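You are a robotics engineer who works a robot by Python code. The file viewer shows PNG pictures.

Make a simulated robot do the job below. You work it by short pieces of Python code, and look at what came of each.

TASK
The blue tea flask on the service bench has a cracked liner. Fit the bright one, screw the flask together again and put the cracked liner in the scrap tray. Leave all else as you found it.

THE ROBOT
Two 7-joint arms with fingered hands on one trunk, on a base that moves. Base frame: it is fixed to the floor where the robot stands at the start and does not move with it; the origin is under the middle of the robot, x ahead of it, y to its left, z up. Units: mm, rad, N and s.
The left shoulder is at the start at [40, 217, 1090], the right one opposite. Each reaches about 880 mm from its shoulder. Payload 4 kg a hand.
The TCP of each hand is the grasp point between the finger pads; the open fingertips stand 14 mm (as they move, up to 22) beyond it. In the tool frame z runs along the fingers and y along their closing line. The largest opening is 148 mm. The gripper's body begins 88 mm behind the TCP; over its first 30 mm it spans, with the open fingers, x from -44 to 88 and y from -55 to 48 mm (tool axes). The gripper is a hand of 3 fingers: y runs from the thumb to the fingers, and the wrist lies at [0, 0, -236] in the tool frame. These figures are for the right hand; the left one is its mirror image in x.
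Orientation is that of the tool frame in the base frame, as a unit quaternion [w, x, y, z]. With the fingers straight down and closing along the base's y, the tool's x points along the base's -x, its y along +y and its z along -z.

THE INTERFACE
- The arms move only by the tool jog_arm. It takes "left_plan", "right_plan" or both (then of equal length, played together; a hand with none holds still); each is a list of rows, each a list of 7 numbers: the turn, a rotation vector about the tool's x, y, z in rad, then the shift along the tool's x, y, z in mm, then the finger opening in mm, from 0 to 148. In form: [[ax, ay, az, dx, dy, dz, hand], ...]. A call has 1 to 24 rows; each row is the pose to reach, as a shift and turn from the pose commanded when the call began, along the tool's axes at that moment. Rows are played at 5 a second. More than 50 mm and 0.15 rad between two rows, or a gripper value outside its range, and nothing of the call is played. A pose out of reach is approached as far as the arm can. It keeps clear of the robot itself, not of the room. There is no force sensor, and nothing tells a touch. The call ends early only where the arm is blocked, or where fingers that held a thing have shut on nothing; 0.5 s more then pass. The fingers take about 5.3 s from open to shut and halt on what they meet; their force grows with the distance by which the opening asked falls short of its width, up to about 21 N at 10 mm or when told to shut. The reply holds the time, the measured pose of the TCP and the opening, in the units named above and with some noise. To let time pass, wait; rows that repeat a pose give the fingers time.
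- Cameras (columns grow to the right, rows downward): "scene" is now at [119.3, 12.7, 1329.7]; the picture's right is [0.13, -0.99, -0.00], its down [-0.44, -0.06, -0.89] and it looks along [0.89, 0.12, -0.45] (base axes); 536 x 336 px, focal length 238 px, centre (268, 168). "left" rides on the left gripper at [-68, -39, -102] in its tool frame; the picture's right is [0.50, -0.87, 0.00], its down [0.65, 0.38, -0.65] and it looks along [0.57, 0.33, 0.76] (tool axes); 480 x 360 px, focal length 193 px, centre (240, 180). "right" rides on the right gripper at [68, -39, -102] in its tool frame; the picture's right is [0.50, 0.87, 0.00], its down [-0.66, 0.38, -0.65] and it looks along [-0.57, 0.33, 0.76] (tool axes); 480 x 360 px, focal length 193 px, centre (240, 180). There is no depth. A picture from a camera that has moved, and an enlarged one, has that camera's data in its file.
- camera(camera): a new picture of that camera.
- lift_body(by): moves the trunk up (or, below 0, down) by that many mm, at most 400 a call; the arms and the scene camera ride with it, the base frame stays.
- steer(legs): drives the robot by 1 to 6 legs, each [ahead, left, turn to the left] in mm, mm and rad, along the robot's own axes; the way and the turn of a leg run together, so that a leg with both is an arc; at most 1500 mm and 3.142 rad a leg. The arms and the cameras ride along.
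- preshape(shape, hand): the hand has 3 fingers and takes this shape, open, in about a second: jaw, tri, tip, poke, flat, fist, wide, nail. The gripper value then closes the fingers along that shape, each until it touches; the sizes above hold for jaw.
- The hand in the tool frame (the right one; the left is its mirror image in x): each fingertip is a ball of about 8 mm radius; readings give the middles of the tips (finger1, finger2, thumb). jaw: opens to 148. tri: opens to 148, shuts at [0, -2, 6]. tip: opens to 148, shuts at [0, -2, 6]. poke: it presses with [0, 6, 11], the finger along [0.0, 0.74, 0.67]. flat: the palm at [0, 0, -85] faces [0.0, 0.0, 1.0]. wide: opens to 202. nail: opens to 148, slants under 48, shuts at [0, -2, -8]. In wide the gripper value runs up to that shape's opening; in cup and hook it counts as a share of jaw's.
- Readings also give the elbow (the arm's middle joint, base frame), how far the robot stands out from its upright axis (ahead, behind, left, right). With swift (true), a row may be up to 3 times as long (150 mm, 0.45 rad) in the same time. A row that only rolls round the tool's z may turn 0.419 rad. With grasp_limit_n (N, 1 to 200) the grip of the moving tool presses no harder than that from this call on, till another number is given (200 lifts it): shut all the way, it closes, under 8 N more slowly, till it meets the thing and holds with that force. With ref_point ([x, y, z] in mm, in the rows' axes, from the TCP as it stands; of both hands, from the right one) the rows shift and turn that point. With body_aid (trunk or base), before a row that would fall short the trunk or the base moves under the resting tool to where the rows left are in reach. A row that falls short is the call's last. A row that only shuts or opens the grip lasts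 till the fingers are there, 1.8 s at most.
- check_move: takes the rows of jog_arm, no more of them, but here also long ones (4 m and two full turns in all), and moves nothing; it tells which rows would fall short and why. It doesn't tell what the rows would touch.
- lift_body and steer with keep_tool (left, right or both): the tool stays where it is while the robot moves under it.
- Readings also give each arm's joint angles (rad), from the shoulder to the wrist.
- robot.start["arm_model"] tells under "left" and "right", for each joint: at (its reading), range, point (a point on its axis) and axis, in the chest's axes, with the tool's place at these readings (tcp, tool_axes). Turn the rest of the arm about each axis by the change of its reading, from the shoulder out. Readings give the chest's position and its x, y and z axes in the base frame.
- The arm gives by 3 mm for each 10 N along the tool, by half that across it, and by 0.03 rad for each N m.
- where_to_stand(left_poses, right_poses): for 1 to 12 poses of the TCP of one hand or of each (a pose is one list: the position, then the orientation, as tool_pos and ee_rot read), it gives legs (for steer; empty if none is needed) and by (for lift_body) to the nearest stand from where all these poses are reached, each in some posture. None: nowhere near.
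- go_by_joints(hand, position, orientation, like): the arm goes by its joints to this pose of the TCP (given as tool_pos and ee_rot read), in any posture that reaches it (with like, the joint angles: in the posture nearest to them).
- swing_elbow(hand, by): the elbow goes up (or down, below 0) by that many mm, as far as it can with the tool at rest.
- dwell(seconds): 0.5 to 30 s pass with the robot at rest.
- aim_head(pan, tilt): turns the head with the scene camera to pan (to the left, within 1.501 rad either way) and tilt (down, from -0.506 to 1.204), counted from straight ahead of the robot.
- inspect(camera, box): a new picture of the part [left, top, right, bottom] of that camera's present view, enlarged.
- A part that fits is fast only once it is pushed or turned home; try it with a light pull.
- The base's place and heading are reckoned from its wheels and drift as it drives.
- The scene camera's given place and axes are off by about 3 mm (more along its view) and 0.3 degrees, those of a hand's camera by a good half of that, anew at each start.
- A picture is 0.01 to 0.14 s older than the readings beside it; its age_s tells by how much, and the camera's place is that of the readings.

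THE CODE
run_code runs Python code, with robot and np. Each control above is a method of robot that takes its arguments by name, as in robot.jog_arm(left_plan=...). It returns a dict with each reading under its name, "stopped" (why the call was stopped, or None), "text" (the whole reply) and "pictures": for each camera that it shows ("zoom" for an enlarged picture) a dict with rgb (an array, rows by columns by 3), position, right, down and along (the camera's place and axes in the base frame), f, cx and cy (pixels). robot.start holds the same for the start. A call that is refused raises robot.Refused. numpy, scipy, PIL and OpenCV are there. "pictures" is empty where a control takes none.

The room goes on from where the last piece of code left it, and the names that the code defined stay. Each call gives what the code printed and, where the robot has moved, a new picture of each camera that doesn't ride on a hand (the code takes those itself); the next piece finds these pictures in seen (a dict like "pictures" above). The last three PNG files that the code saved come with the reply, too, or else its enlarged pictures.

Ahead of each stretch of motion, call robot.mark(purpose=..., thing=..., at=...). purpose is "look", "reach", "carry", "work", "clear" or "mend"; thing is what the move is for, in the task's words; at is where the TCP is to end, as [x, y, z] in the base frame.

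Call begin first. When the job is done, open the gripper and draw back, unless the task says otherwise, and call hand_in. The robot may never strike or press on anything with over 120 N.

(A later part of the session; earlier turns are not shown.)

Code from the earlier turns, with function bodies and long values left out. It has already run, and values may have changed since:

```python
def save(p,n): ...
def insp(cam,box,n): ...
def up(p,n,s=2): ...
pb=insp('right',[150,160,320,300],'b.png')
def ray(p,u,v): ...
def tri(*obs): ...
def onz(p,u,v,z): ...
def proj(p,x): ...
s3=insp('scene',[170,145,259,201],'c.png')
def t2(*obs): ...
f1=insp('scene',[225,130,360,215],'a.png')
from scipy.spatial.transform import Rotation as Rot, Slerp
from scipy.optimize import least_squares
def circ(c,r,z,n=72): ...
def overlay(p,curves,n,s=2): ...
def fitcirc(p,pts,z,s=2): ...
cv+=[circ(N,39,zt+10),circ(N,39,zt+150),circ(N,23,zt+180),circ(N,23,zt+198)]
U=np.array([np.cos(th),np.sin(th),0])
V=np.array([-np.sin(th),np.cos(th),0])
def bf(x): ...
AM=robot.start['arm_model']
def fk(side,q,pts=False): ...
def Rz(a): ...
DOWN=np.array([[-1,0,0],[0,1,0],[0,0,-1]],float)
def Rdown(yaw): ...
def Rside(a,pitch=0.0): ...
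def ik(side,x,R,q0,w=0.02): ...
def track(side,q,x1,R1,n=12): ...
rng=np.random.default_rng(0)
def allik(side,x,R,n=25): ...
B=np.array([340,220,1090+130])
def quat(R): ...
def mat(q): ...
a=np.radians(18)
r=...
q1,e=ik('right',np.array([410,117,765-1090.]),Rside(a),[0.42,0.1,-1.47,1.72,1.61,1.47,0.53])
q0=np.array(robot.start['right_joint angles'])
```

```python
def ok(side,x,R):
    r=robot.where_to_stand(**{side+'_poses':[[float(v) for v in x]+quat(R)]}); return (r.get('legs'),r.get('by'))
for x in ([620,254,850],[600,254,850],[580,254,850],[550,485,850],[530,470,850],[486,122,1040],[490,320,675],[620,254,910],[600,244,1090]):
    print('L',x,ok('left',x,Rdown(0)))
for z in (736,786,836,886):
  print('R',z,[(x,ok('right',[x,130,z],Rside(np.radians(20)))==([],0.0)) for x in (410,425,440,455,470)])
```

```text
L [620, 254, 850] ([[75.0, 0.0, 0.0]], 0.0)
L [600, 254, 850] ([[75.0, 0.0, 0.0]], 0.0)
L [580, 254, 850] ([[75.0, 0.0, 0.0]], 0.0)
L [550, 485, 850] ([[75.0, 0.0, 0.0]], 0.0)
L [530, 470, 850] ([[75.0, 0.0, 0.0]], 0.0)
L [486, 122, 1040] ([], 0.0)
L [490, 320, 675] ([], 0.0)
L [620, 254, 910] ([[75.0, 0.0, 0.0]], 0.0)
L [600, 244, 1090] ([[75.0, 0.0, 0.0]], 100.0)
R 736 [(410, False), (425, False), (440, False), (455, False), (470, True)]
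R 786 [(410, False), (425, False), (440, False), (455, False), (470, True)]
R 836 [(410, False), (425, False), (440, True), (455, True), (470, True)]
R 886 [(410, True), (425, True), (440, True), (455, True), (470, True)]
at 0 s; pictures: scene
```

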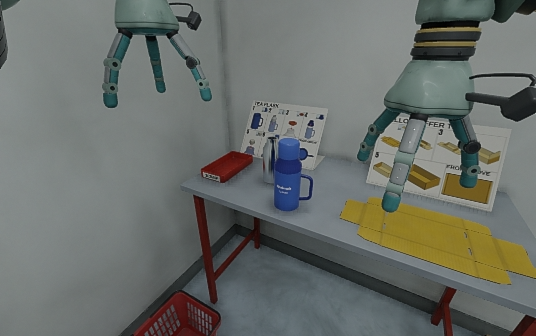

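```python
ST=dict(robot.start)
def pose(side): return np.array(ST[side+'_tool_pos'],float),mat(ST[side+'_ee_rot'])
def row(x0,R0_,x,R,g): return [float(v) for v in np.r_[Rot.from_matrix(R0_.T@R).as_rotvec(),R0_.T@(np.array(x,float)-x0),g]]
x0,Rl=pose('left')
for x in ([620,254,850],[650,254,850],[550,485,850],[580,485,850],[620,254,1000],[550,485,1060],[600,244,1180],[520,160,1200]):
    r=robot.check_move(left_plan=[row(x0,Rl,x,Rdown(0),148)]);print(x,r['text'][:400])
x0,Rr=pose('right')
for x in ([481,140,736],[430,123,750],[410,117,815],[410,117,915]):
    r=robot.check_move(right_plan=[row(x0,Rr,x,Rside(a),148)]);print(x,r['text'][:600])
```

```text
[620, 254, 850] every row is in reach
left fingertips at the last pose, as now bent (base frame): [[689.0, 295.0, 845.0], [547.0, 295.0, 845.0], [618.0, 172.0, 845.0]]
[650, 254, 850] every row is in reach
left fingertips at the last pose, as now bent (base frame): [[719.0, 295.0, 845.0], [577.0, 295.0, 845.0], [648.0, 172.0, 845.0]]
[550, 485, 850] every row is in reach
left fingertips at the last pose, as now bent (base frame): [[619.0, 526.0, 845.0], [477.0, 526.0, 845.0], [548.0, 403.0, 845.0]]
[580, 485, 850] every row is in reach
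left fingertips at the last pose, as now bent (base frame): [[649.0, 526.0, 845.0], [507.0, 526.0, 845.0], [578.0, 403.0, 845.0]]
[620, 254, 1000] every row is in reach
left fingertips at the last pose, as now bent (base frame): [[689.0, 295.0, 995.0], [547.0, 295.0, 995.0], [618.0, 172.0, 995.0]]
[550, 485, 1060] every row is in reach
left fingertips at the last pose, as now bent (base frame): [[619.0, 526.0, 1055.0], [477.0, 526.0, 1055.0], [548.0, 403.0, 1055.0]]
[600, 244, 1180] every row is in reach
left fingertips at the last pose, as now bent (base frame): [[668.0, 285.0, 1175.0], [526.0, 285.0, 1175.0], [597.0, 162.0, 1175.0]]
[520, 160, 1200] every row is in reach
left fingertips at the last pose, as now bent (base frame): [[588.0, 201.0, 1195.0], [446.0, 201.0, 1195.0], [517.0, 78.0, 1195.0]]
[481, 140, 736] right hand would fall short: row 1 (row 1: the arm would meet the robot's body; short by 194.0 mm and 0.96 rad; another posture of the arm reaches the last pose; with body_aid the robot looks for a place from which the rows are in reach)
right fingertips at the last pose, as now bent (base frame): [[511.0, 65.0, 737.0], [474.0, 182.0, 666.0], [473.0, 182.0, 808.0]]
[430, 123, 750] right hand would fall short: row 1 (row 1: the arm would meet the robot's body; short by 196.0 mm and 1.012 rad; the last pose is in reach with the trunk moved by -150.0 mm; with body_aid the robot looks for a place from which the rows are in reach)
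right fingertips at the last pose, as now bent (base frame): [[460.0, 48.0, 751.0], [423.0, 165.0, 680.0], [422.0, 165.0, 822.0]]
[410, 117, 815] right hand would fall short: row 1 (row 1: the arm would meet the robot's body; short by 157.0 mm and 0.925 rad; the last pose is in reach with the trunk moved by -50.0 mm; with body_aid the robot looks for a place from which the rows are in reach)
right fingertips at the last pose, as now bent (base frame): [[440.0, 42.0, 816.0], [402.0, 159.0, 745.0], [402.0, 159.0, 887.0]]
[410, 117, 915] right hand would fall short: row 1 (row 1: the arm would meet the robot's body; short by 116.0 mm and 0.838 rad; another posture of the arm reaches the last pose; with body_aid the robot looks for a place from which the rows are in reach)
right fingertips at the last pose, as now bent (base frame): [[440.0, 42.0, 916.0], [402.0, 159.0, 845.0], [402.0, 159.0, 987.0]]
at 0 s; pictures: scene
```

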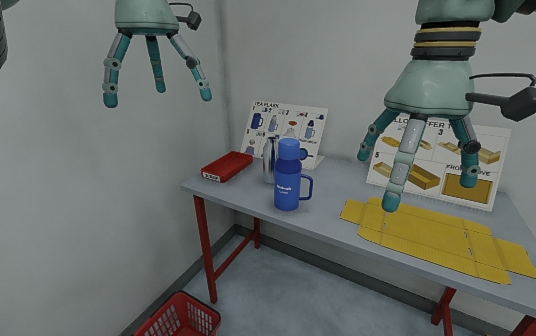

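```python
def upd(r,show=True):
    for k,v in r.items():
        if k not in('pictures','text'): ST[k]=v
    if show:
        print('t',ST['time'],'stopped',r.get('stopped'))
        for s in('left','right'): print(s,ST[s+'_tool_pos'],ST[s+'_ee_rot'],ST[s+'_opening'],ST[s+'_joint angles'])
    return r
xp=[415,118,915]
q1,e=ik('right',np.array(xp)-[0,0,1090],Rside(a),[0.42,0.1,-1.47,1.72,1.61,1.47,0.53]);print(q1,e,fk('right',q1,1)[2][3])
robot.mark(purpose='reach',thing='tea flask body',at=xp)
try:
    r=upd(robot.go_by_joints(hand='right',position=xp,orientation=quat(Rside(a)),like=[float(v) for v in q1]));print(r['text'])
except robot.Refused as e: print('refused',e)
```

```text
[ 0.46  0.01 -1.35  2.21  1.75  1.71 -0.13] 0.03181707382901336 [ 204.47 -191.32 -323.1 ]
t 5.8 stopped None
left [515.1, 256.2, 1267.3] [-0.001, 0.0, 1.0, -0.001] 147.9 [2.512, 0.255, -2.426, 0.667, -1.768, 2.677, -2.484]
right [413.6, 117.9, 915.6] [-0.446, 0.661, -0.254, 0.548] 148.0 [1.021, -0.009, -1.836, 2.232, 1.471, 2.548, -0.134]
time: 5.8
left_tool_pos: [515.1, 256.2, 1267.3]
left_ee_rot: [-0.001, 0.0, 1.0, -0.001]
left_opening: 147.9
left_shape: jaw
left_fingertips: [[-71.6, 41.1, 5.6], [71.0, 42.0, 6.6], [0.8, -81.3, 6.2]]
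left_joint angles: [2.512, 0.255, -2.426, 0.667, -1.768, 2.677, -2.484]
left_elbow: [270.2, 289.3, 1366.5]
right_tool_pos: [413.6, 117.9, 915.6]
right_ee_rot: [-0.446, 0.661, -0.254, 0.548]
right_opening: 148.0
right_shape: jaw
right_fingertips: [[70.9, 40.9, 5.4], [-70.6, 40.4, 6.2], [0.4, -82.2, 6.0]]
right_joint angles: [1.021, -0.009, -1.836, 2.232, 1.471, 2.548, -0.134]
right_elbow: [346.5, -185.8, 891.5]
trunk travel left (down, up): [-260.0, 246.0]
robot x, y, heading: [1.1, 0.6, 0.004]
stands out: [610.0, 276.0, 365.0, 276.0]
chest position: [4.8, 0.7, 1088.5]
chest axes: [[1.0, 0.0, -0.0041], [0.0, 1.0, -0.001], [0.0041, 0.001, 1.0]]
head pan, tilt: [0.134, 0.459]
at 6 s; pictures: scene
```

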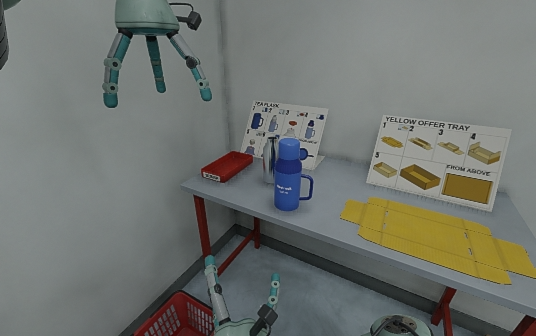

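```python
def cam(c,n=None,s=2):
    p=robot.camera(camera=c)['pictures'][c]
    if n: up(p,n,s)
    return p
R1=cam('right'); 
edge=np.linspace([943.6,506,808],[537.9,-539.7,808],100)
overlay(R1,cv+[edge],'a.png')
print({k:v for k,v in R1.items() if k!='rgb'})
```

```text
{'position': array([331.2,  48.2, 981.5]), 'right': array([ 0.27, -0.82, -0.5 ]), 'down': array([-0.74,  0.16, -0.65]), 'along': array([ 0.62,  0.55, -0.57]), 'f': 192.8, 'cx': 240.0, 'cy': 180.0, 'age_s': 0.023}
at 6 s; pictures: a.png
```

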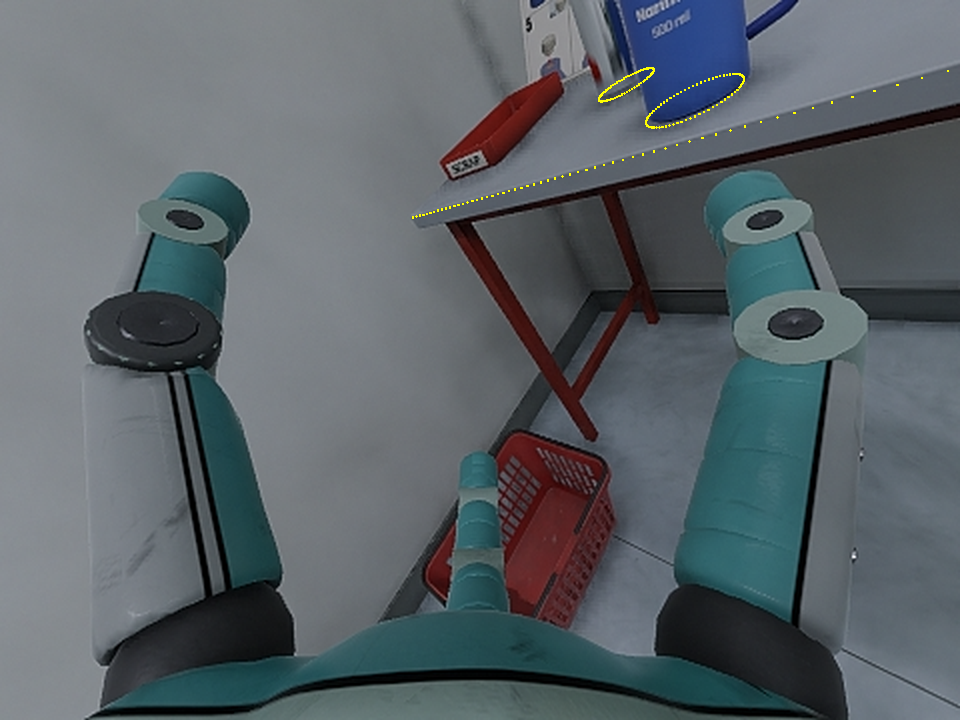

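```python
r1=insp('right',[195,30,305,120],'a.png'); overlay(r1,cv+[edge],'a.png')
r2=insp('right',[285,0,415,95],'b.png'); overlay(r2,cv+[edge],'b.png')
```

```text
at 6 s; pictures: a.png, b.png
```

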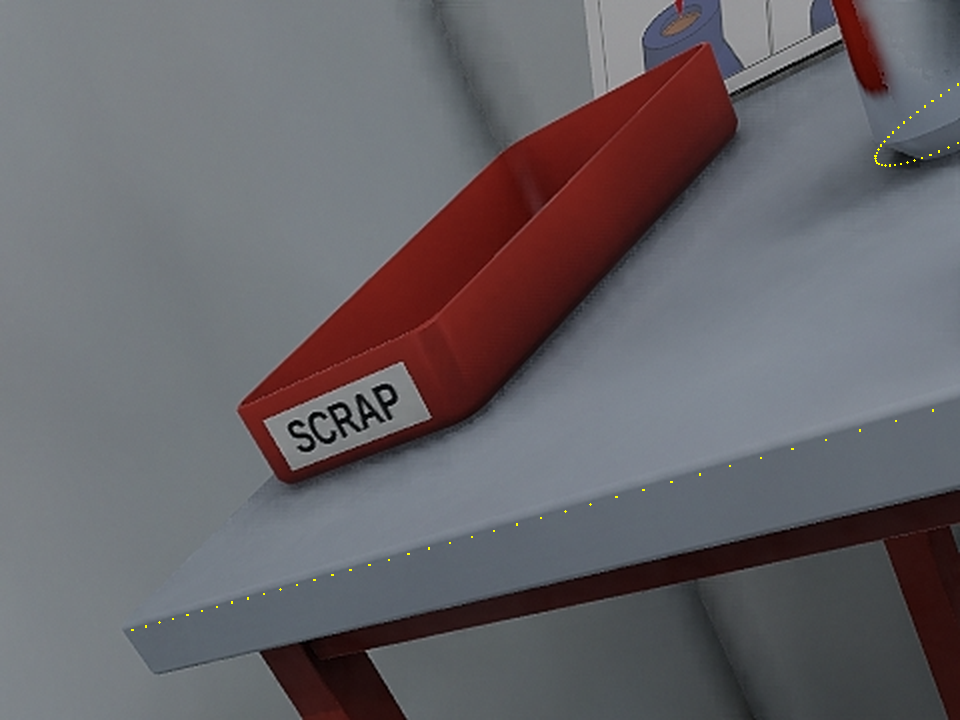

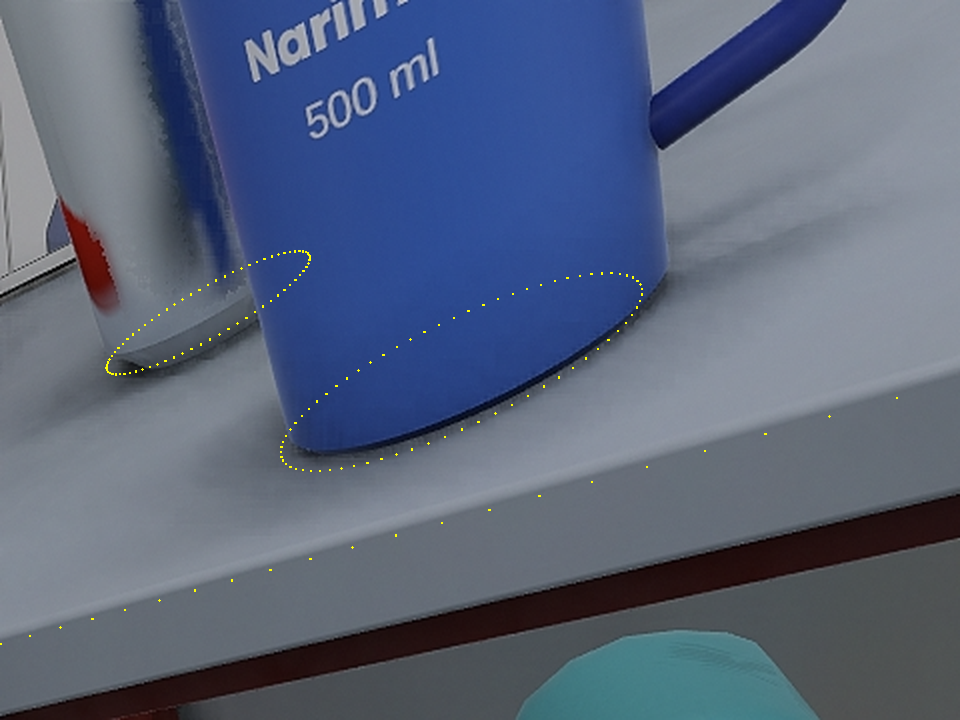

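```python
print('corner',t2((s3,123,479),(r1,123,629),(pb,846,465)))
print('label br',t2((s3,601,439),(r1,432,419)))
print('label tr',t2((s3,596,380),(r1,403,362)))
print('label tl',t2((s3,398,326),(r1,264,419)))
print('handle low attach',t2((f1,589,545),(r2,657,125)))
print('N',t2((f1,413,450),(r2,254,84)))
```

```text
corner (array([930.2, 499.7, 815.3]), [1.5, 1.3, 1.1])
label br (array([967.7, 335.2, 823.8]), [0.1, 0.1])
label tr (array([966.3, 334.3, 848.5]), [0.1, 0.1])
label tl (array([994.7, 417.9, 849.6]), [0.0, 0.0])
handle low attach (array([832.1,  -4.7, 854.9]), [2.7, 2.7])
N (array([812.2,  74.3, 910.8]), [1.6, 1.6])
at 6 s; pictures: none, as the robot has not moved
```

```python
tgt=(280+415)*U+(222+118)*V+[0,0,915]
robot.mark(purpose='reach',thing='tea flask body',at=[float(v) for v in tgt])
r=upd(robot.steer(legs=[[120,110,-0.374],[182,91,0]]));print(ST['robot x, y, heading'])
r=upd(robot.aim_head(pan=0.42,tilt=0.72),False)
print(r['text'])
```

```text
t 9.4 stopped None
left [907.0, 158.2, 1266.5] [0.0, 0.185, 0.983, -0.001] 147.9 [2.512, 0.255, -2.424, 0.667, -1.768, 2.677, -2.484]
right [764.7, 64.7, 916.1] [-0.337, 0.602, -0.371, 0.621] 148.0 [1.021, -0.009, -1.836, 2.234, 1.471, 2.548, -0.134]
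[334.1, 104.9, -0.369]
time: 10.6
left_tool_pos: [908.5, 158.3, 1266.3]
left_ee_rot: [-0.001, 0.185, 0.983, -0.001]
left_opening: 147.9
left_shape: jaw
left_fingertips: [[-71.6, 41.1, 5.6], [71.0, 42.0, 6.6], [0.8, -81.3, 6.2]]
left_joint angles: [2.512, 0.255, -2.426, 0.667, -1.768, 2.677, -2.484]
left_elbow: [692.9, 278.6, 1367.3]
right_tool_pos: [765.2, 64.6, 915.8]
right_ee_rot: [-0.337, 0.602, -0.371, 0.621]
right_opening: 148.0
right_shape: jaw
right_fingertips: [[70.9, 40.9, 5.4], [-70.6, 40.4, 6.2], [0.4, -82.2, 6.0]]
right_joint angles: [1.021, -0.009, -1.836, 2.232, 1.471, 2.548, -0.133]
right_elbow: [590.7, -191.2, 891.6]
trunk travel left (down, up): [-260.0, 246.0]
robot x, y, heading: [334.0, 104.9, -0.369]
stands out: [610.0, 276.0, 365.0, 276.0]
chest position: [340.1, 106.0, 1088.5]
chest axes: [[0.9318, -0.3628, -0.0041], [0.3628, 0.9319, -0.001], [0.0042, -0.0005, 1.0]]
head pan, tilt: [0.421, 0.719]
at 11 s; pictures: scene
```

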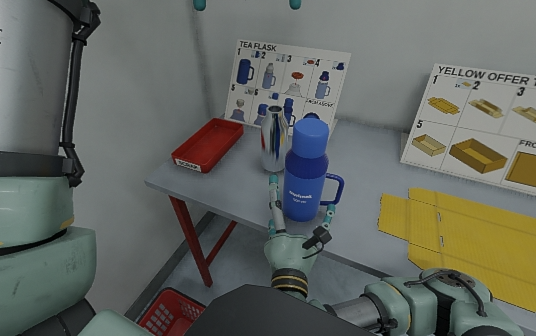

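```python
S1=cam('scene'); 
f2=insp('scene',[205,100,405,235],'a.png'); up(f2,'a.png')
R2=cam('right','b.png'); L2=cam('left','c.png')
for q in (S1,R2,L2): print({k:v for k,v in q.items() if k!='rgb'})
```

```text
{'position': array([ 445.9,  102.3, 1305.6]), 'right': array([ 0.05, -1.  , -0.  ]), 'down': array([-0.66, -0.03, -0.75]), 'along': array([ 0.75,  0.04, -0.66]), 'f': 237.8, 'cx': 268.0, 'cy': 168.0, 'age_s': 0.035}
{'position': array([660.8,  30.2, 983. ]), 'right': array([-0.05, -0.86, -0.5 ]), 'down': array([-0.63,  0.42, -0.65]), 'along': array([ 0.77,  0.29, -0.57]), 'f': 192.8, 'cx': 240.0, 'cy': 180.0, 'age_s': 0.044}
{'position': array([ 957.6,   97. , 1367.9]), 'right': array([-0.78, -0.63,  0.  ]), 'down': array([-0.47,  0.59,  0.65]), 'along': array([-0.41,  0.51, -0.76]), 'f': 192.8, 'cx': 240.0, 'cy': 180.0, 'age_s': 0.041}
at 11 s; pictures: a.png, b.png, c.png
```

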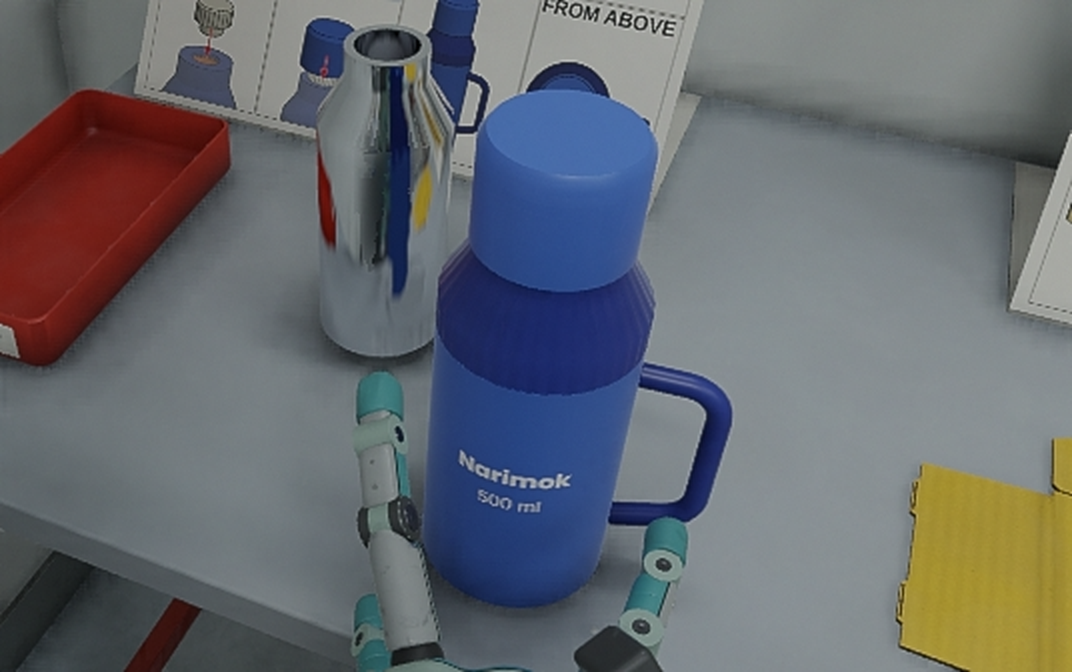

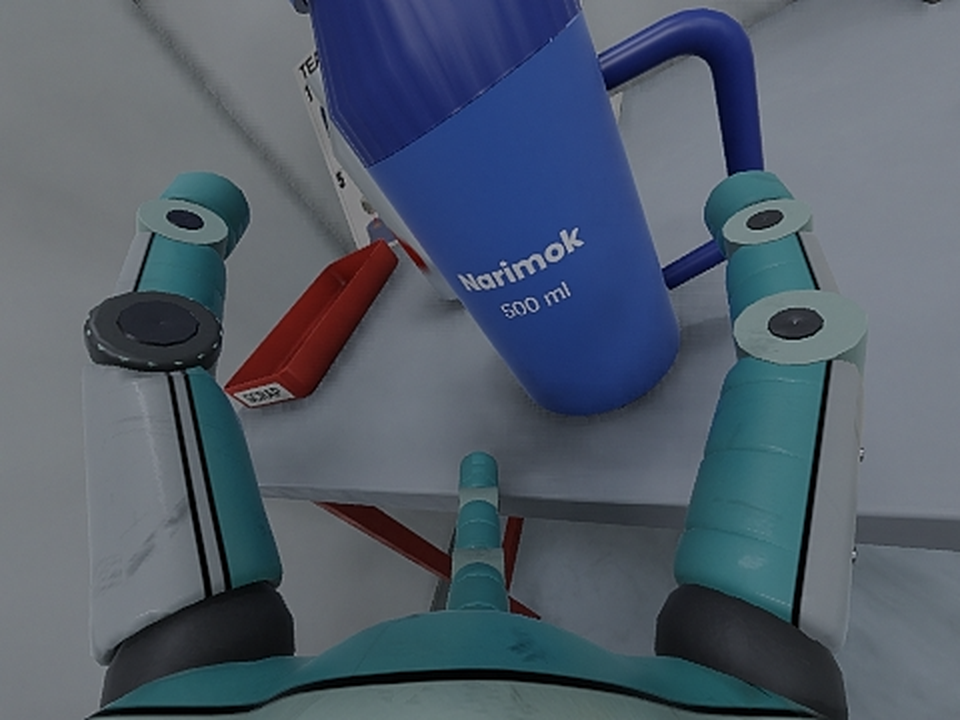

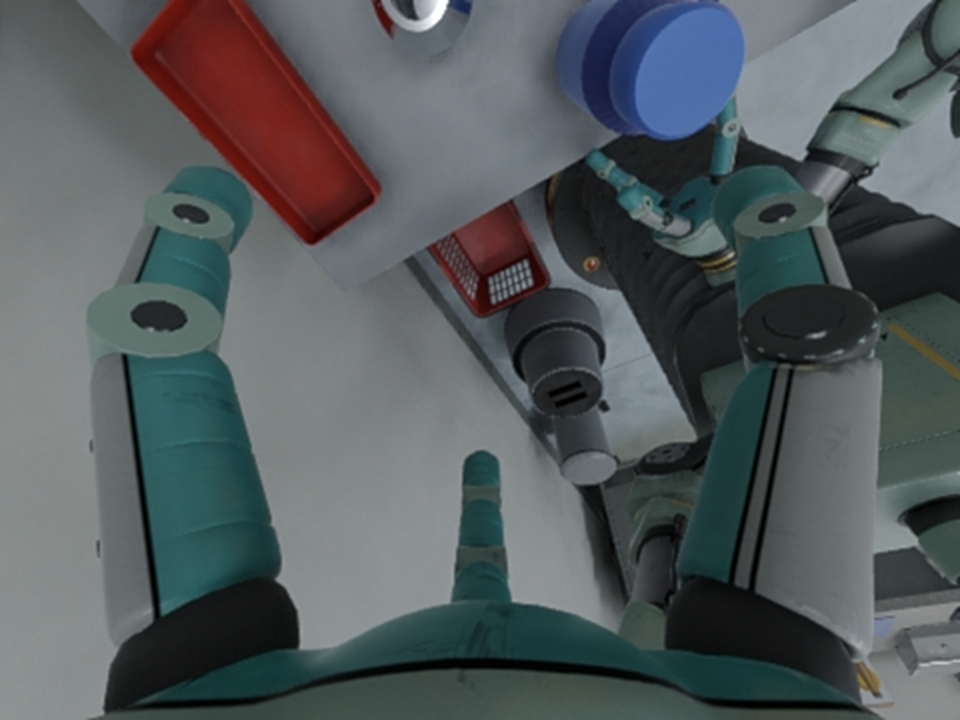

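```python
def d_circ(p,u,v,c,r,z):
    o,d=ray(p,u,v);P=circ(c,r,z,720)-o
    D=np.linalg.norm(P-np.outer(P@d,d),axis=1);m=D.min()
    h=o+d*(z-o[2])/d[2]
    return m*np.sign(np.hypot(h[0]-c[0],h[1]-c[1])-r)
def d_cyl(p,u,v,c,r):
    o,d=ray(p,u,v);n=np.array([-d[1],d[0]]);n/=np.linalg.norm(n)
    return abs(n@(np.array(c[:2])-o[:2]))-r
def res(x):
    c=x[:2];Rb,Rc,z0,z1,z2,z3=x[2:];o=[]
    for u,v in [(434,380),(428,480),(632,410),(616,490)]:o.append(d_cyl(f2,u/2,v/2,c,Rb))
    for u,v in [(400,208),(480,326),(620,135),(655,255)]:o.append(d_cyl(R2,u/2,v/2,c,Rb))
    for u,v in [(474,170),(469,230),(653,185),(643,235)]:o.append(d_cyl(f2,u/2,v/2,c,Rc))
    for u,v in [(450,582),(520,607),(585,581)]:o.append(d_circ(f2,u/2,v/2,c,Rb,z0))
    for u,v in [(545,408),(585,416),(650,392)]:o.append(d_circ(R2,u/2,v/2,c,Rb,z0))
    for u,v in [(462,362),(550,394),(620,376)]:o.append(d_circ(f2,u/2,v/2,c,Rb,z1))
    for u,v in [(400,148),(480,97),(560,34)]:o.append(d_circ(R2,u/2,v/2,c,Rb,z1))
    for u,v in [(490,270),(560,292),(620,276)]:o.append(d_circ(f2,u/2,v/2,c,Rc,z2))
    for u,v in [(500,103),(560,90),(630,109)]:o.append(d_circ(f2,u/2,v/2,c,Rc-1.5,z3-1))
    for u,v in [(744,55),(725,105),(680,137),(720,6)]:o.append(d_circ(L2,u/2,v/2,c,Rc-.5,z3-3))
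    return o
s=least_squares(res,[851,42,46.5,35,817,965,1010,1062],diff_step=1e-3);print(s.x,s.fun)
F=s.x[:2];Rb,Rc,z0,z1,z2,z3=s.x[2:]
cv=[circ(F,Rb,z0),circ(F,Rb,z1),circ(F,Rb,z1+19),circ(F,Rc,z2),circ(F,Rc,z3-3)]
def tips(side):
    x,R=pose(side);return np.array([x+R@np.array(t) for t in ST[side+'_fingertips']])
for p,n in((f2,'a.png'),(R2,'b.png'),(L2,'c.png')):overlay(p,cv+[tips('right'),tips('left')],n)
print('N',t2((f2,463,458),(R2,463,284)),'k',t2((f2,565,480),(R2,574,238)))
print('handle up bend',t2((f2,712,395),(R2,720,30)),'up att',t2((f2,641,375),(R2,604,72)),'low att',t2((f2,611,513),(R2,665,278)))
print('tray label br',t2((f2,20,358),(R2,293,398)))
```

```text
[ 840.64   37.37   45.61   35.87  821.74  969.92 1015.82 1065.54] [ 1.14  1.03 -1.84 -1.11 -2.2  -0.7   3.39  2.85  0.29  0.36 -2.52 -2.5  -0.54 -2.1  -3.12 -0.3   1.24  3.    0.67  0.11 -1.48 -0.54  0.33  0.58  1.05  0.43
 -1.65 -0.3  -0.89 -2.09  3.37  2.47 -1.22  2.46]
N (array([809.6,  70.4, 914.4]), [0.2, 0.2]) k (array([800.8,  23.8, 912.4]), [1.8, 1.8])
handle up bend (array([821.5, -40.6, 944.2]), [4.8, 4.8]) up att (array([828.6,  -8.2, 950.4]), [2.8, 2.8]) low att (array([832.3,  -9.2, 853.7]), [2.5, 2.5])
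tray label br (array([953.1, 325. , 831.1]), [1.4, 1.4])
at 11 s; pictures: a.png, b.png, c.png
```

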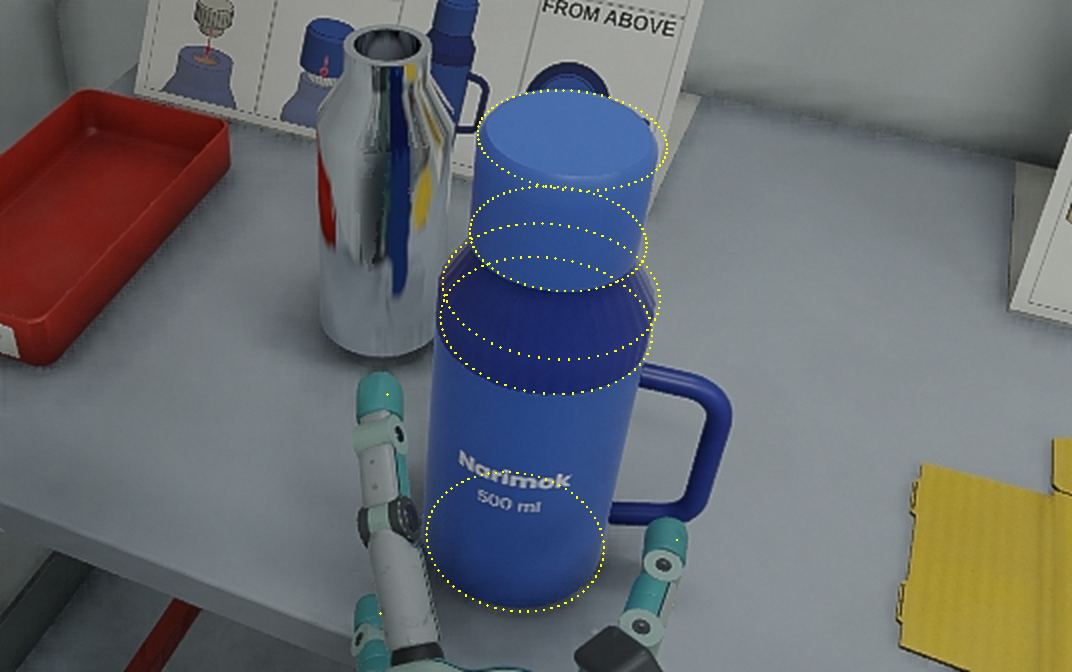

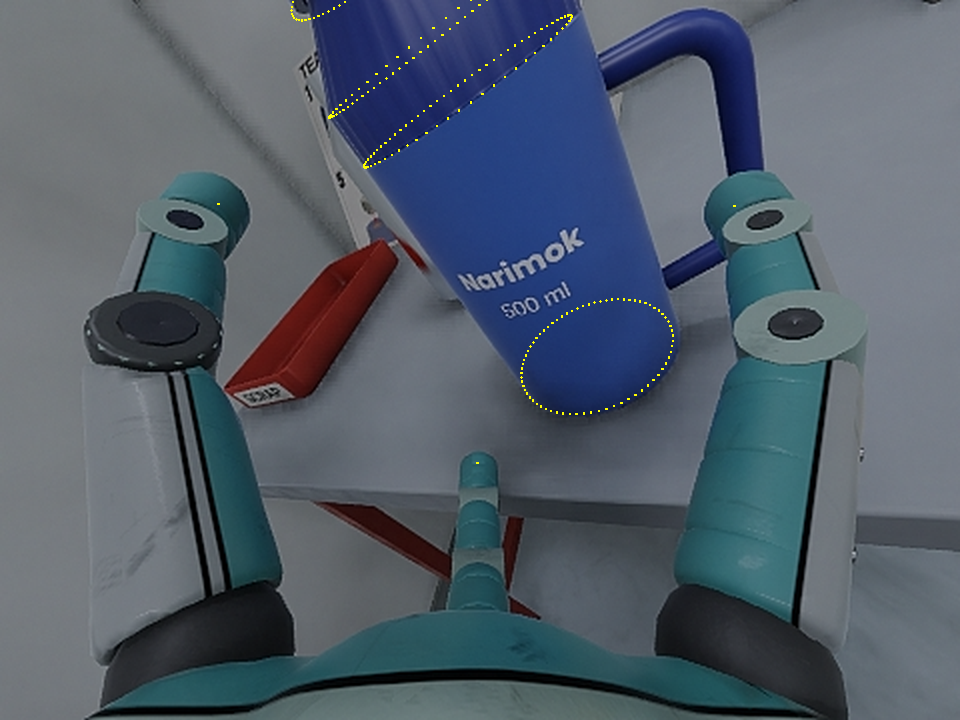

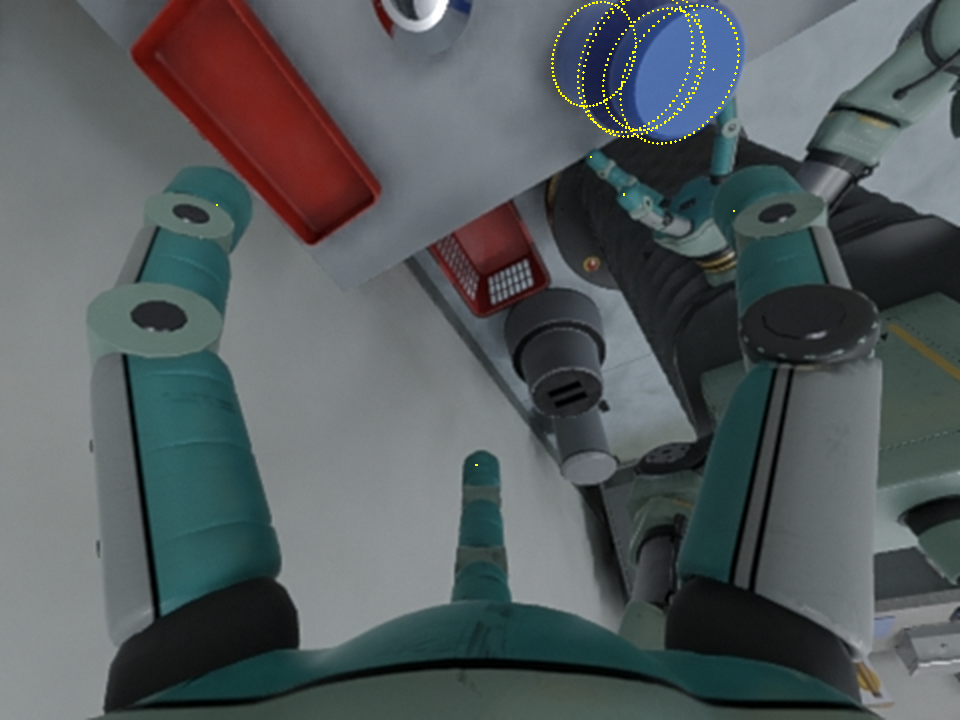

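```python
f3=insp('scene',[235,165,365,250],'a.png'); overlay(f3,[tips('right')],'a.png')
l3=insp('left',[250,0,390,110],'b.png'); overlay(l3,[tips('right')],'b.png')
r3=insp('right',[200,150,370,290],'c.png'); overlay(r3,[tips('right')],'c.png')
```

```text
at 11 s; pictures: a.png, b.png, c.png
```

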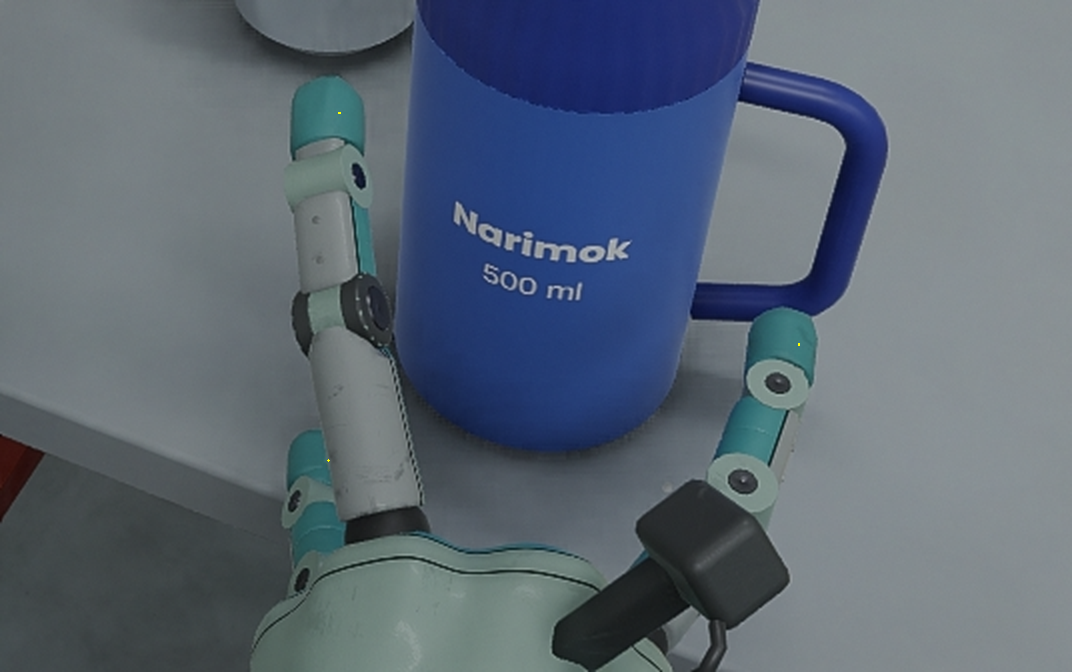

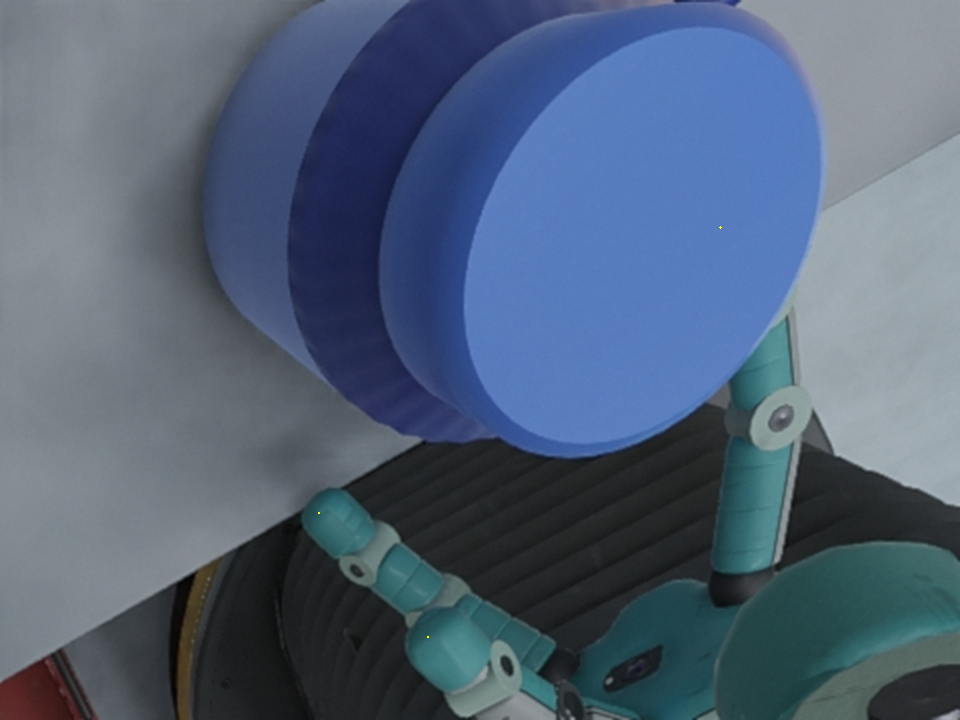

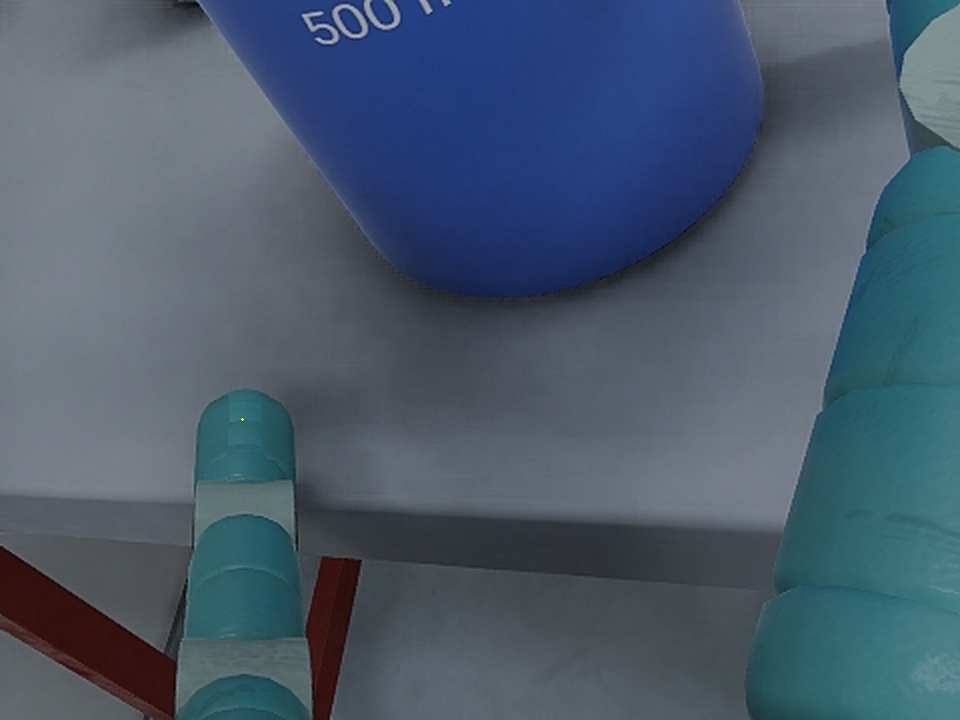

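```python
def cor(p,e):
    A=np.stack([p['right'],p['down'],p['along']],1);q=dict(p)
    q['position']=np.array(p['position'])+A@e[:3]
    A2=A@Rot.from_rotvec(np.radians(e[3:6])).as_matrix()
    q['right'],q['down'],q['along']=A2[:,0],A2[:,1],A2[:,2];return q
def d_circ(p,u,v,c,r,z):
    o,d=ray(p,u,v);P=circ(c,r,z,360)[:-1]-o
    E=P-np.outer(P@d,d);i=np.argmin((E**2).sum(1));t=P[(i+1)%360]-P[i-1];n=np.cross(t,d);n/=np.linalg.norm(n)
    return float(n@P[i])
def d_pt(p,u,v,x):
    o,d=ray(p,u,v);e=(x-o)-d*((x-o)@d);return [e@p['right'],e@p['down']]
def d_line(p,u,v,x,t):
    o,d=ray(p,u,v);n=np.cross(t,d);n/=np.linalg.norm(n);return n@(x-o)
TR=tips('right')
def res(x):
    c=x[:2];Rb,Rc,z0,z1,z2,z3,Rt,zt,ue,te=x[2:12];es,el,er=x[12:18],x[18:24],x[24:30];o=[]
    F2,F3,RR2,RR3,LL3=cor(f2,es),cor(f3,es),cor(R2,er),cor(r3,er),cor(l3,el)
    for u,v in [(410,100),(399,290),(732,130),(700,270)]:o.append(d_cyl(F3,u/2,v/2,c,Rb))
    for u,v in [(400,208),(620,135),(655,255)]:o.append(d_cyl(RR2,u/2,v/2,c,Rb))
    for u,v in [(200,0),(350,214),(742,10)]:o.append(d_cyl(RR3,u/2,v/2,c,Rb))
    for u,v in [(474,170),(469,230),(653,185),(643,235)]:o.append(d_cyl(F2,u/2,v/2,c,Rc))
    for u,v in [(440,417),(545,451),(650,412)]:o.append(d_circ(F3,u/2,v/2,c,Rb,z0))
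    for u,v in [(430,285),(510,296),(660,246),(745,160)]:o.append(d_circ(RR3,u/2,v/2,c,Rb,z0))
    for u,v in [(203,200),(240,80)]:o.append(d_circ(LL3,u/2,v/2,c,Rb,z0))
    for u,v in [(470,72),(610,114),(715,88)]:o.append(d_circ(F3,u/2,v/2,c,Rb,z1))
    for u,v in [(400,148),(480,97),(560,34)]:o.append(d_circ(RR2,u/2,v/2,c,Rb,z1))
    for u,v in [(288,250),(330,95)]:o.append(d_circ(LL3,u/2,v/2,c,Rb,z1))
    for u,v in [(490,270),(560,292),(620,276)]:o.append(d_circ(F2,u/2,v/2,c,Rc,z2))
    for u,v in [(380,270),(420,130)]:o.append(d_circ(LL3,u/2,v/2,c,Rc,z2))
    for u,v in [(500,103),(560,90),(630,109),(585,176)]:o.append(d_circ(F2,u/2,v/2,c,Rt,z3))
    for u,v in [(464,300),(540,115),(715,28),(821,160),(760,335),(585,443)]:o.append(d_circ(LL3,u/2,v/2,c,Rt,z3))
    tt=np.array([-np.sin(te),np.cos(te),0]);xe=np.array([ue,0,zt])
    for p,u,v in [(F3,0,392),(F3,280,493),(LL3,0,681),(LL3,300,513),(LL3,958,133),(RR3,0,497),(RR3,780,526)]:o.append(d_line(p,u/2,v/2,xe,tt))
    o=list(np.array(o)/0.5)
    for p,u,v,i in [(F3,330,106,2),(F3,783,338,0),(F3,312,456,1),(LL3,328,513,1),(LL3,437,640,2),(RR3,245,426,1)]:o+=list(np.array(d_pt(p,u/2,v/2,TR[i]))/1.3)
    o+=list(es/[3,3,5,.3,.3,.3])+list(el/[2,2,3,.2,.2,.2])+list(er/[2,2,3,.2,.2,.2])
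    return np.array(o)
s=least_squares(res,np.r_[840,36,46,35,821,970,1015,1065,32,818,735,-.37,np.zeros(18)]);print(s.x,s.fun)
F=s.x[:2];Rb,Rc,z0,z1,z2,z3,Rt,zt=s.x[2:10];E={'scene':s.x[12:18],'left':s.x[18:24],'right':s.x[24:30]}
print(np.sqrt(np.diag(np.linalg.inv(s.jac.T@s.jac)))[:12])
```

```text
[ 840.75   35.33   46.25   35.19  822.9   968.9  1015.01 1066.61   31.86  820.4   729.9    -0.37    1.2     0.71   -6.64    0.02    0.16   -0.13   -0.44
   -1.13    3.3     0.02   -0.04   -0.18   -0.18   -0.24    3.35    0.22    0.16   -0.1 ] [ 0.26 -0.7   1.03  0.82 -2.53 -0.4  -1.18  0.29  0.95  0.66  0.01 -0.03  0.02  0.22  2.09  0.05 -1.45 -0.14 -0.17 -0.51 -0.12  0.22 -0.96 -1.05 -0.06  1.56
 -0.76  0.38  0.03  0.43  0.98  0.59  0.39 -1.33 -0.26  0.46  0.64 -0.67 -0.89 -0.51  0.03 -0.25 -0.02  0.6   0.16  0.23 -0.75  2.36  1.34 -1.36  0.35 -1.22
 -0.62 -0.29  0.73 -0.26  0.24  1.32 -0.49 -0.52 -0.04 -0.15 -0.46 -0.69  0.5   0.4   0.24 -1.33  0.08  0.52 -0.44 -0.22 -0.56  1.1   0.1  -0.2  -0.92 -0.09
 -0.12  1.12  1.12  0.82 -0.51]
[0.79 0.61 0.28 0.28 1.29 0.97 1.05 1.05 0.26 1.47 0.84 0.  ]
at 11 s; pictures: none, as the robot has not moved
```

```python
_cam,_insp=cam,insp
def cam(c,n=None,s=2): return cor(_cam(c,n,s),E[c])
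def insp(c,box,n=None):
    p=robot.inspect(camera=c,box=[int(v) for v in box])['pictures']['zoom']
    if n: up(p,n)
    return cor(p,E[c])
def read(n=8):
    acc={s:[] for s in('left','right')}
    for i in range(n):
        r=robot.camera(camera='scene')
        if 'left_tool_pos' not in r: print('no readings');return None
        upd(r,False)
        for s in acc: acc[s].append((r[s+'_tool_pos'],mat(r[s+'_ee_rot']),r[s+'_fingertips']))
    return {s:(np.mean([a[0] for a in v],0),Rot.from_matrix([a[1] for a in v]).mean().as_matrix(),np.mean([a[2] for a in v],0),np.std([a[0] for a in v],0)) for s,v in acc.items()}
m=read(); print(m)
CMD={s:[(m[s][0] if m else pose(s)[0]).copy(),(m[s][1] if m else pose(s)[1]).copy(),148.] for s in('left','right')}
def sample(side,wps,n=None,v=40,w=0.135,blend=25):
    """wps: list of (pos,R or None,opening or None) -> poses on a path with rounded corners, eased"""
    P=[CMD[side][0]];Rs=[CMD[side][1]];G=[CMD[side][2]]
    for x,R,g in wps:
        P.append(P[-1] if x is None else np.array(x,float));Rs.append(Rs[-1] if R is None else R);G.append(G[-1] if g is None else g)
    rv=[Rot.from_matrix(Rs[i].T@Rs[i+1]).as_rotvec() for i in range(len(wps))]
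    L=np.array([max(np.linalg.norm(P[i+1]-P[i])/v,np.linalg.norm(rv[i])/w,1e-3) for i in range(len(wps))]);S=np.r_[0,np.cumsum(L)]
    if n is None: n=int(np.ceil(S[-1]))+(2 if S[-1]>1.2 else 0)
    if n=='count': return int(np.ceil(S[-1]))+2
    wt=np.minimum(np.minimum(np.arange(1,n+1),np.arange(n,0,-1))/3,1);ss=np.cumsum(wt)/wt.sum()*S[-1]
    Pm=np.array(P);at=lambda s:np.array([np.interp(s,S,Pm[:,k]) for k in range(3)])
    out=[]
    for s in ss:
        h=min(blend/v,s,S[-1]-s);x=np.mean([at(s+h*t) for t in np.linspace(-1,1,9)],0)
        i=min(np.searchsorted(S,s,side='right')-1,len(L)-1);t=(s-S[i])/L[i]
        out.append((x,Rs[i]@Rot.from_rotvec(rv[i]*t).as_matrix(),G[i]+(G[i+1]-G[i])*t))
    return out
def dev(side,m=None):
    x,R=(m[side][:2] if m else pose(side))
    return x-CMD[side][0],Rot.from_matrix(R@CMD[side][1].T).as_rotvec()
def play(show=True,**kw):
    pl={s:kw.pop(s) for s in('left','right') if s in kw};n=len(next(iter(pl.values())))
    k=int(np.ceil(n/24));cut=np.linspace(0,n,k+1).astype(int)
    for a_,b_ in zip(cut[:-1],cut[1:]):
        r=robot.jog_arm(**{s+'_plan':[row(CMD[s][0],CMD[s][1],*q) for q in p[a_:b_]] for s,p in pl.items()},**kw)
        upd(r,False)
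        for s,p in pl.items(): CMD[s]=[np.array(p[b_-1][0]),p[b_-1][1],p[b_-1][2]]
        extra=[l for l in r['text'].split('\n') if l.split(':')[0] not in r]
        if extra: print(extra)
        if r['stopped'] or 'short' in r['text']: print('STOPPED',r['stopped']);rep();raise RuntimeError('stopped')
    if show: rep()
    return r
def rep():
    m=read(6)
    for s in('left','right'):
        d,w=dev(s,m);tp=m[s][2] if m else np.array(ST[s+'_fingertips'])
        print(s,'t',ST['time'],'cmd',CMD[s][0],'dev',d,'rot(mrad)',(w*1000).round(),'open',ST[s+'_opening'],'rho',np.hypot(tp[:,0],tp[:,1]),'tz',tp[:,2],'q',ST[s+'_joint angles'])
    return m
aw=-0.369+np.radians(18); RS=Rside(aw); fw=RS[:,2]; lf=np.array([-np.sin(aw),np.cos(aw),0])
F3=np.r_[F,0]
xg=F3+lf*20-fw*2+[0,0,903]
print(xg,CMD['right'][0])
wr=[(xg-fw*50+[0,0,3],RS,144),(xg,RS,144)]
wl=[(F3+[0,0,1100],Rdown(-1.95),104)]
n=sample('left',wl,'count');pl_=sample('left',wl,n);pr_=sample('right',wr,n)
print(n,robot.check_move(left_plan=[row(*CMD['left'][:2],*q) for q in pl_],right_plan=[row(*CMD['right'][:2],*q) for q in pr_])['text'])
```

```text
no readings
None
[839.85  55.41 903.  ] [765.2  64.6 915.8]
14 every row is in reach
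left fingertips at the last pose, as now bent (base frame): [[850.0, -46.0, 1095.0], [903.0, 86.0, 1095.0], [762.0, 65.0, 1094.0]]
right fingertips at the last pose, as now bent (base frame): [[841.0, -26.0, 902.0], [848.0, 97.0, 831.0], [848.0, 96.0, 973.0]]
at 11 s; pictures: scene
```

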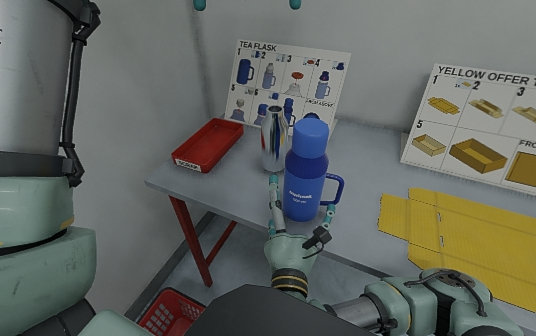

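```python
def read(n=0): return None
print([robot.camera(camera='left')['pictures']['left']['position'] for i in range(4)])
robot.mark(purpose='reach',thing='tea flask body and cup',at=[float(v) for v in xg])
play(left=pl_,right=pr_)
cv=[circ(F,Rb,z0),circ(F,Rb,z1),circ(F,Rb,z1+19),circ(F,Rc,z2),circ(F,Rt,z3)]
f4=insp('scene',[205,100,405,235]); overlay(f4,cv+[tips('left'),tips('right')],'a.png')
R4=cam('right');overlay(R4,cv,'b.png'); L4=cam('left');overlay(L4,cv,'c.png')
```

```text
[array([ 957.6,   97. , 1367.9]), array([ 957.6,   97. , 1367.9]), array([ 957.6,   97. , 1367.9]), array([ 957.6,   97. , 1367.9])]
left t 14.7 cmd [ 840.75   35.33 1100.  ] dev [-1.95 -0.63  0.9 ] rot(mrad) [ 2. -3. -2.] open 104.9 rho [59.76 60.18 59.5 ] tz [6.6 7.  5.5] q [2.269, 0.389, -1.897, 1.454, -1.599, 1.991, -2.834]
right t 14.7 cmd [839.85  55.41 903.  ] dev [-1.05  0.19  0.  ] rot(mrad) [ 2.  1. -0.] open 144.5 rho [81.11 79.91 80.5 ] tz [6.1 6.1 5.1] q [1.159, 0.014, -1.847, 2.018, 1.883, 2.197, 0.333]
at 15 s; pictures: scene, a.png, b.png, c.png
```

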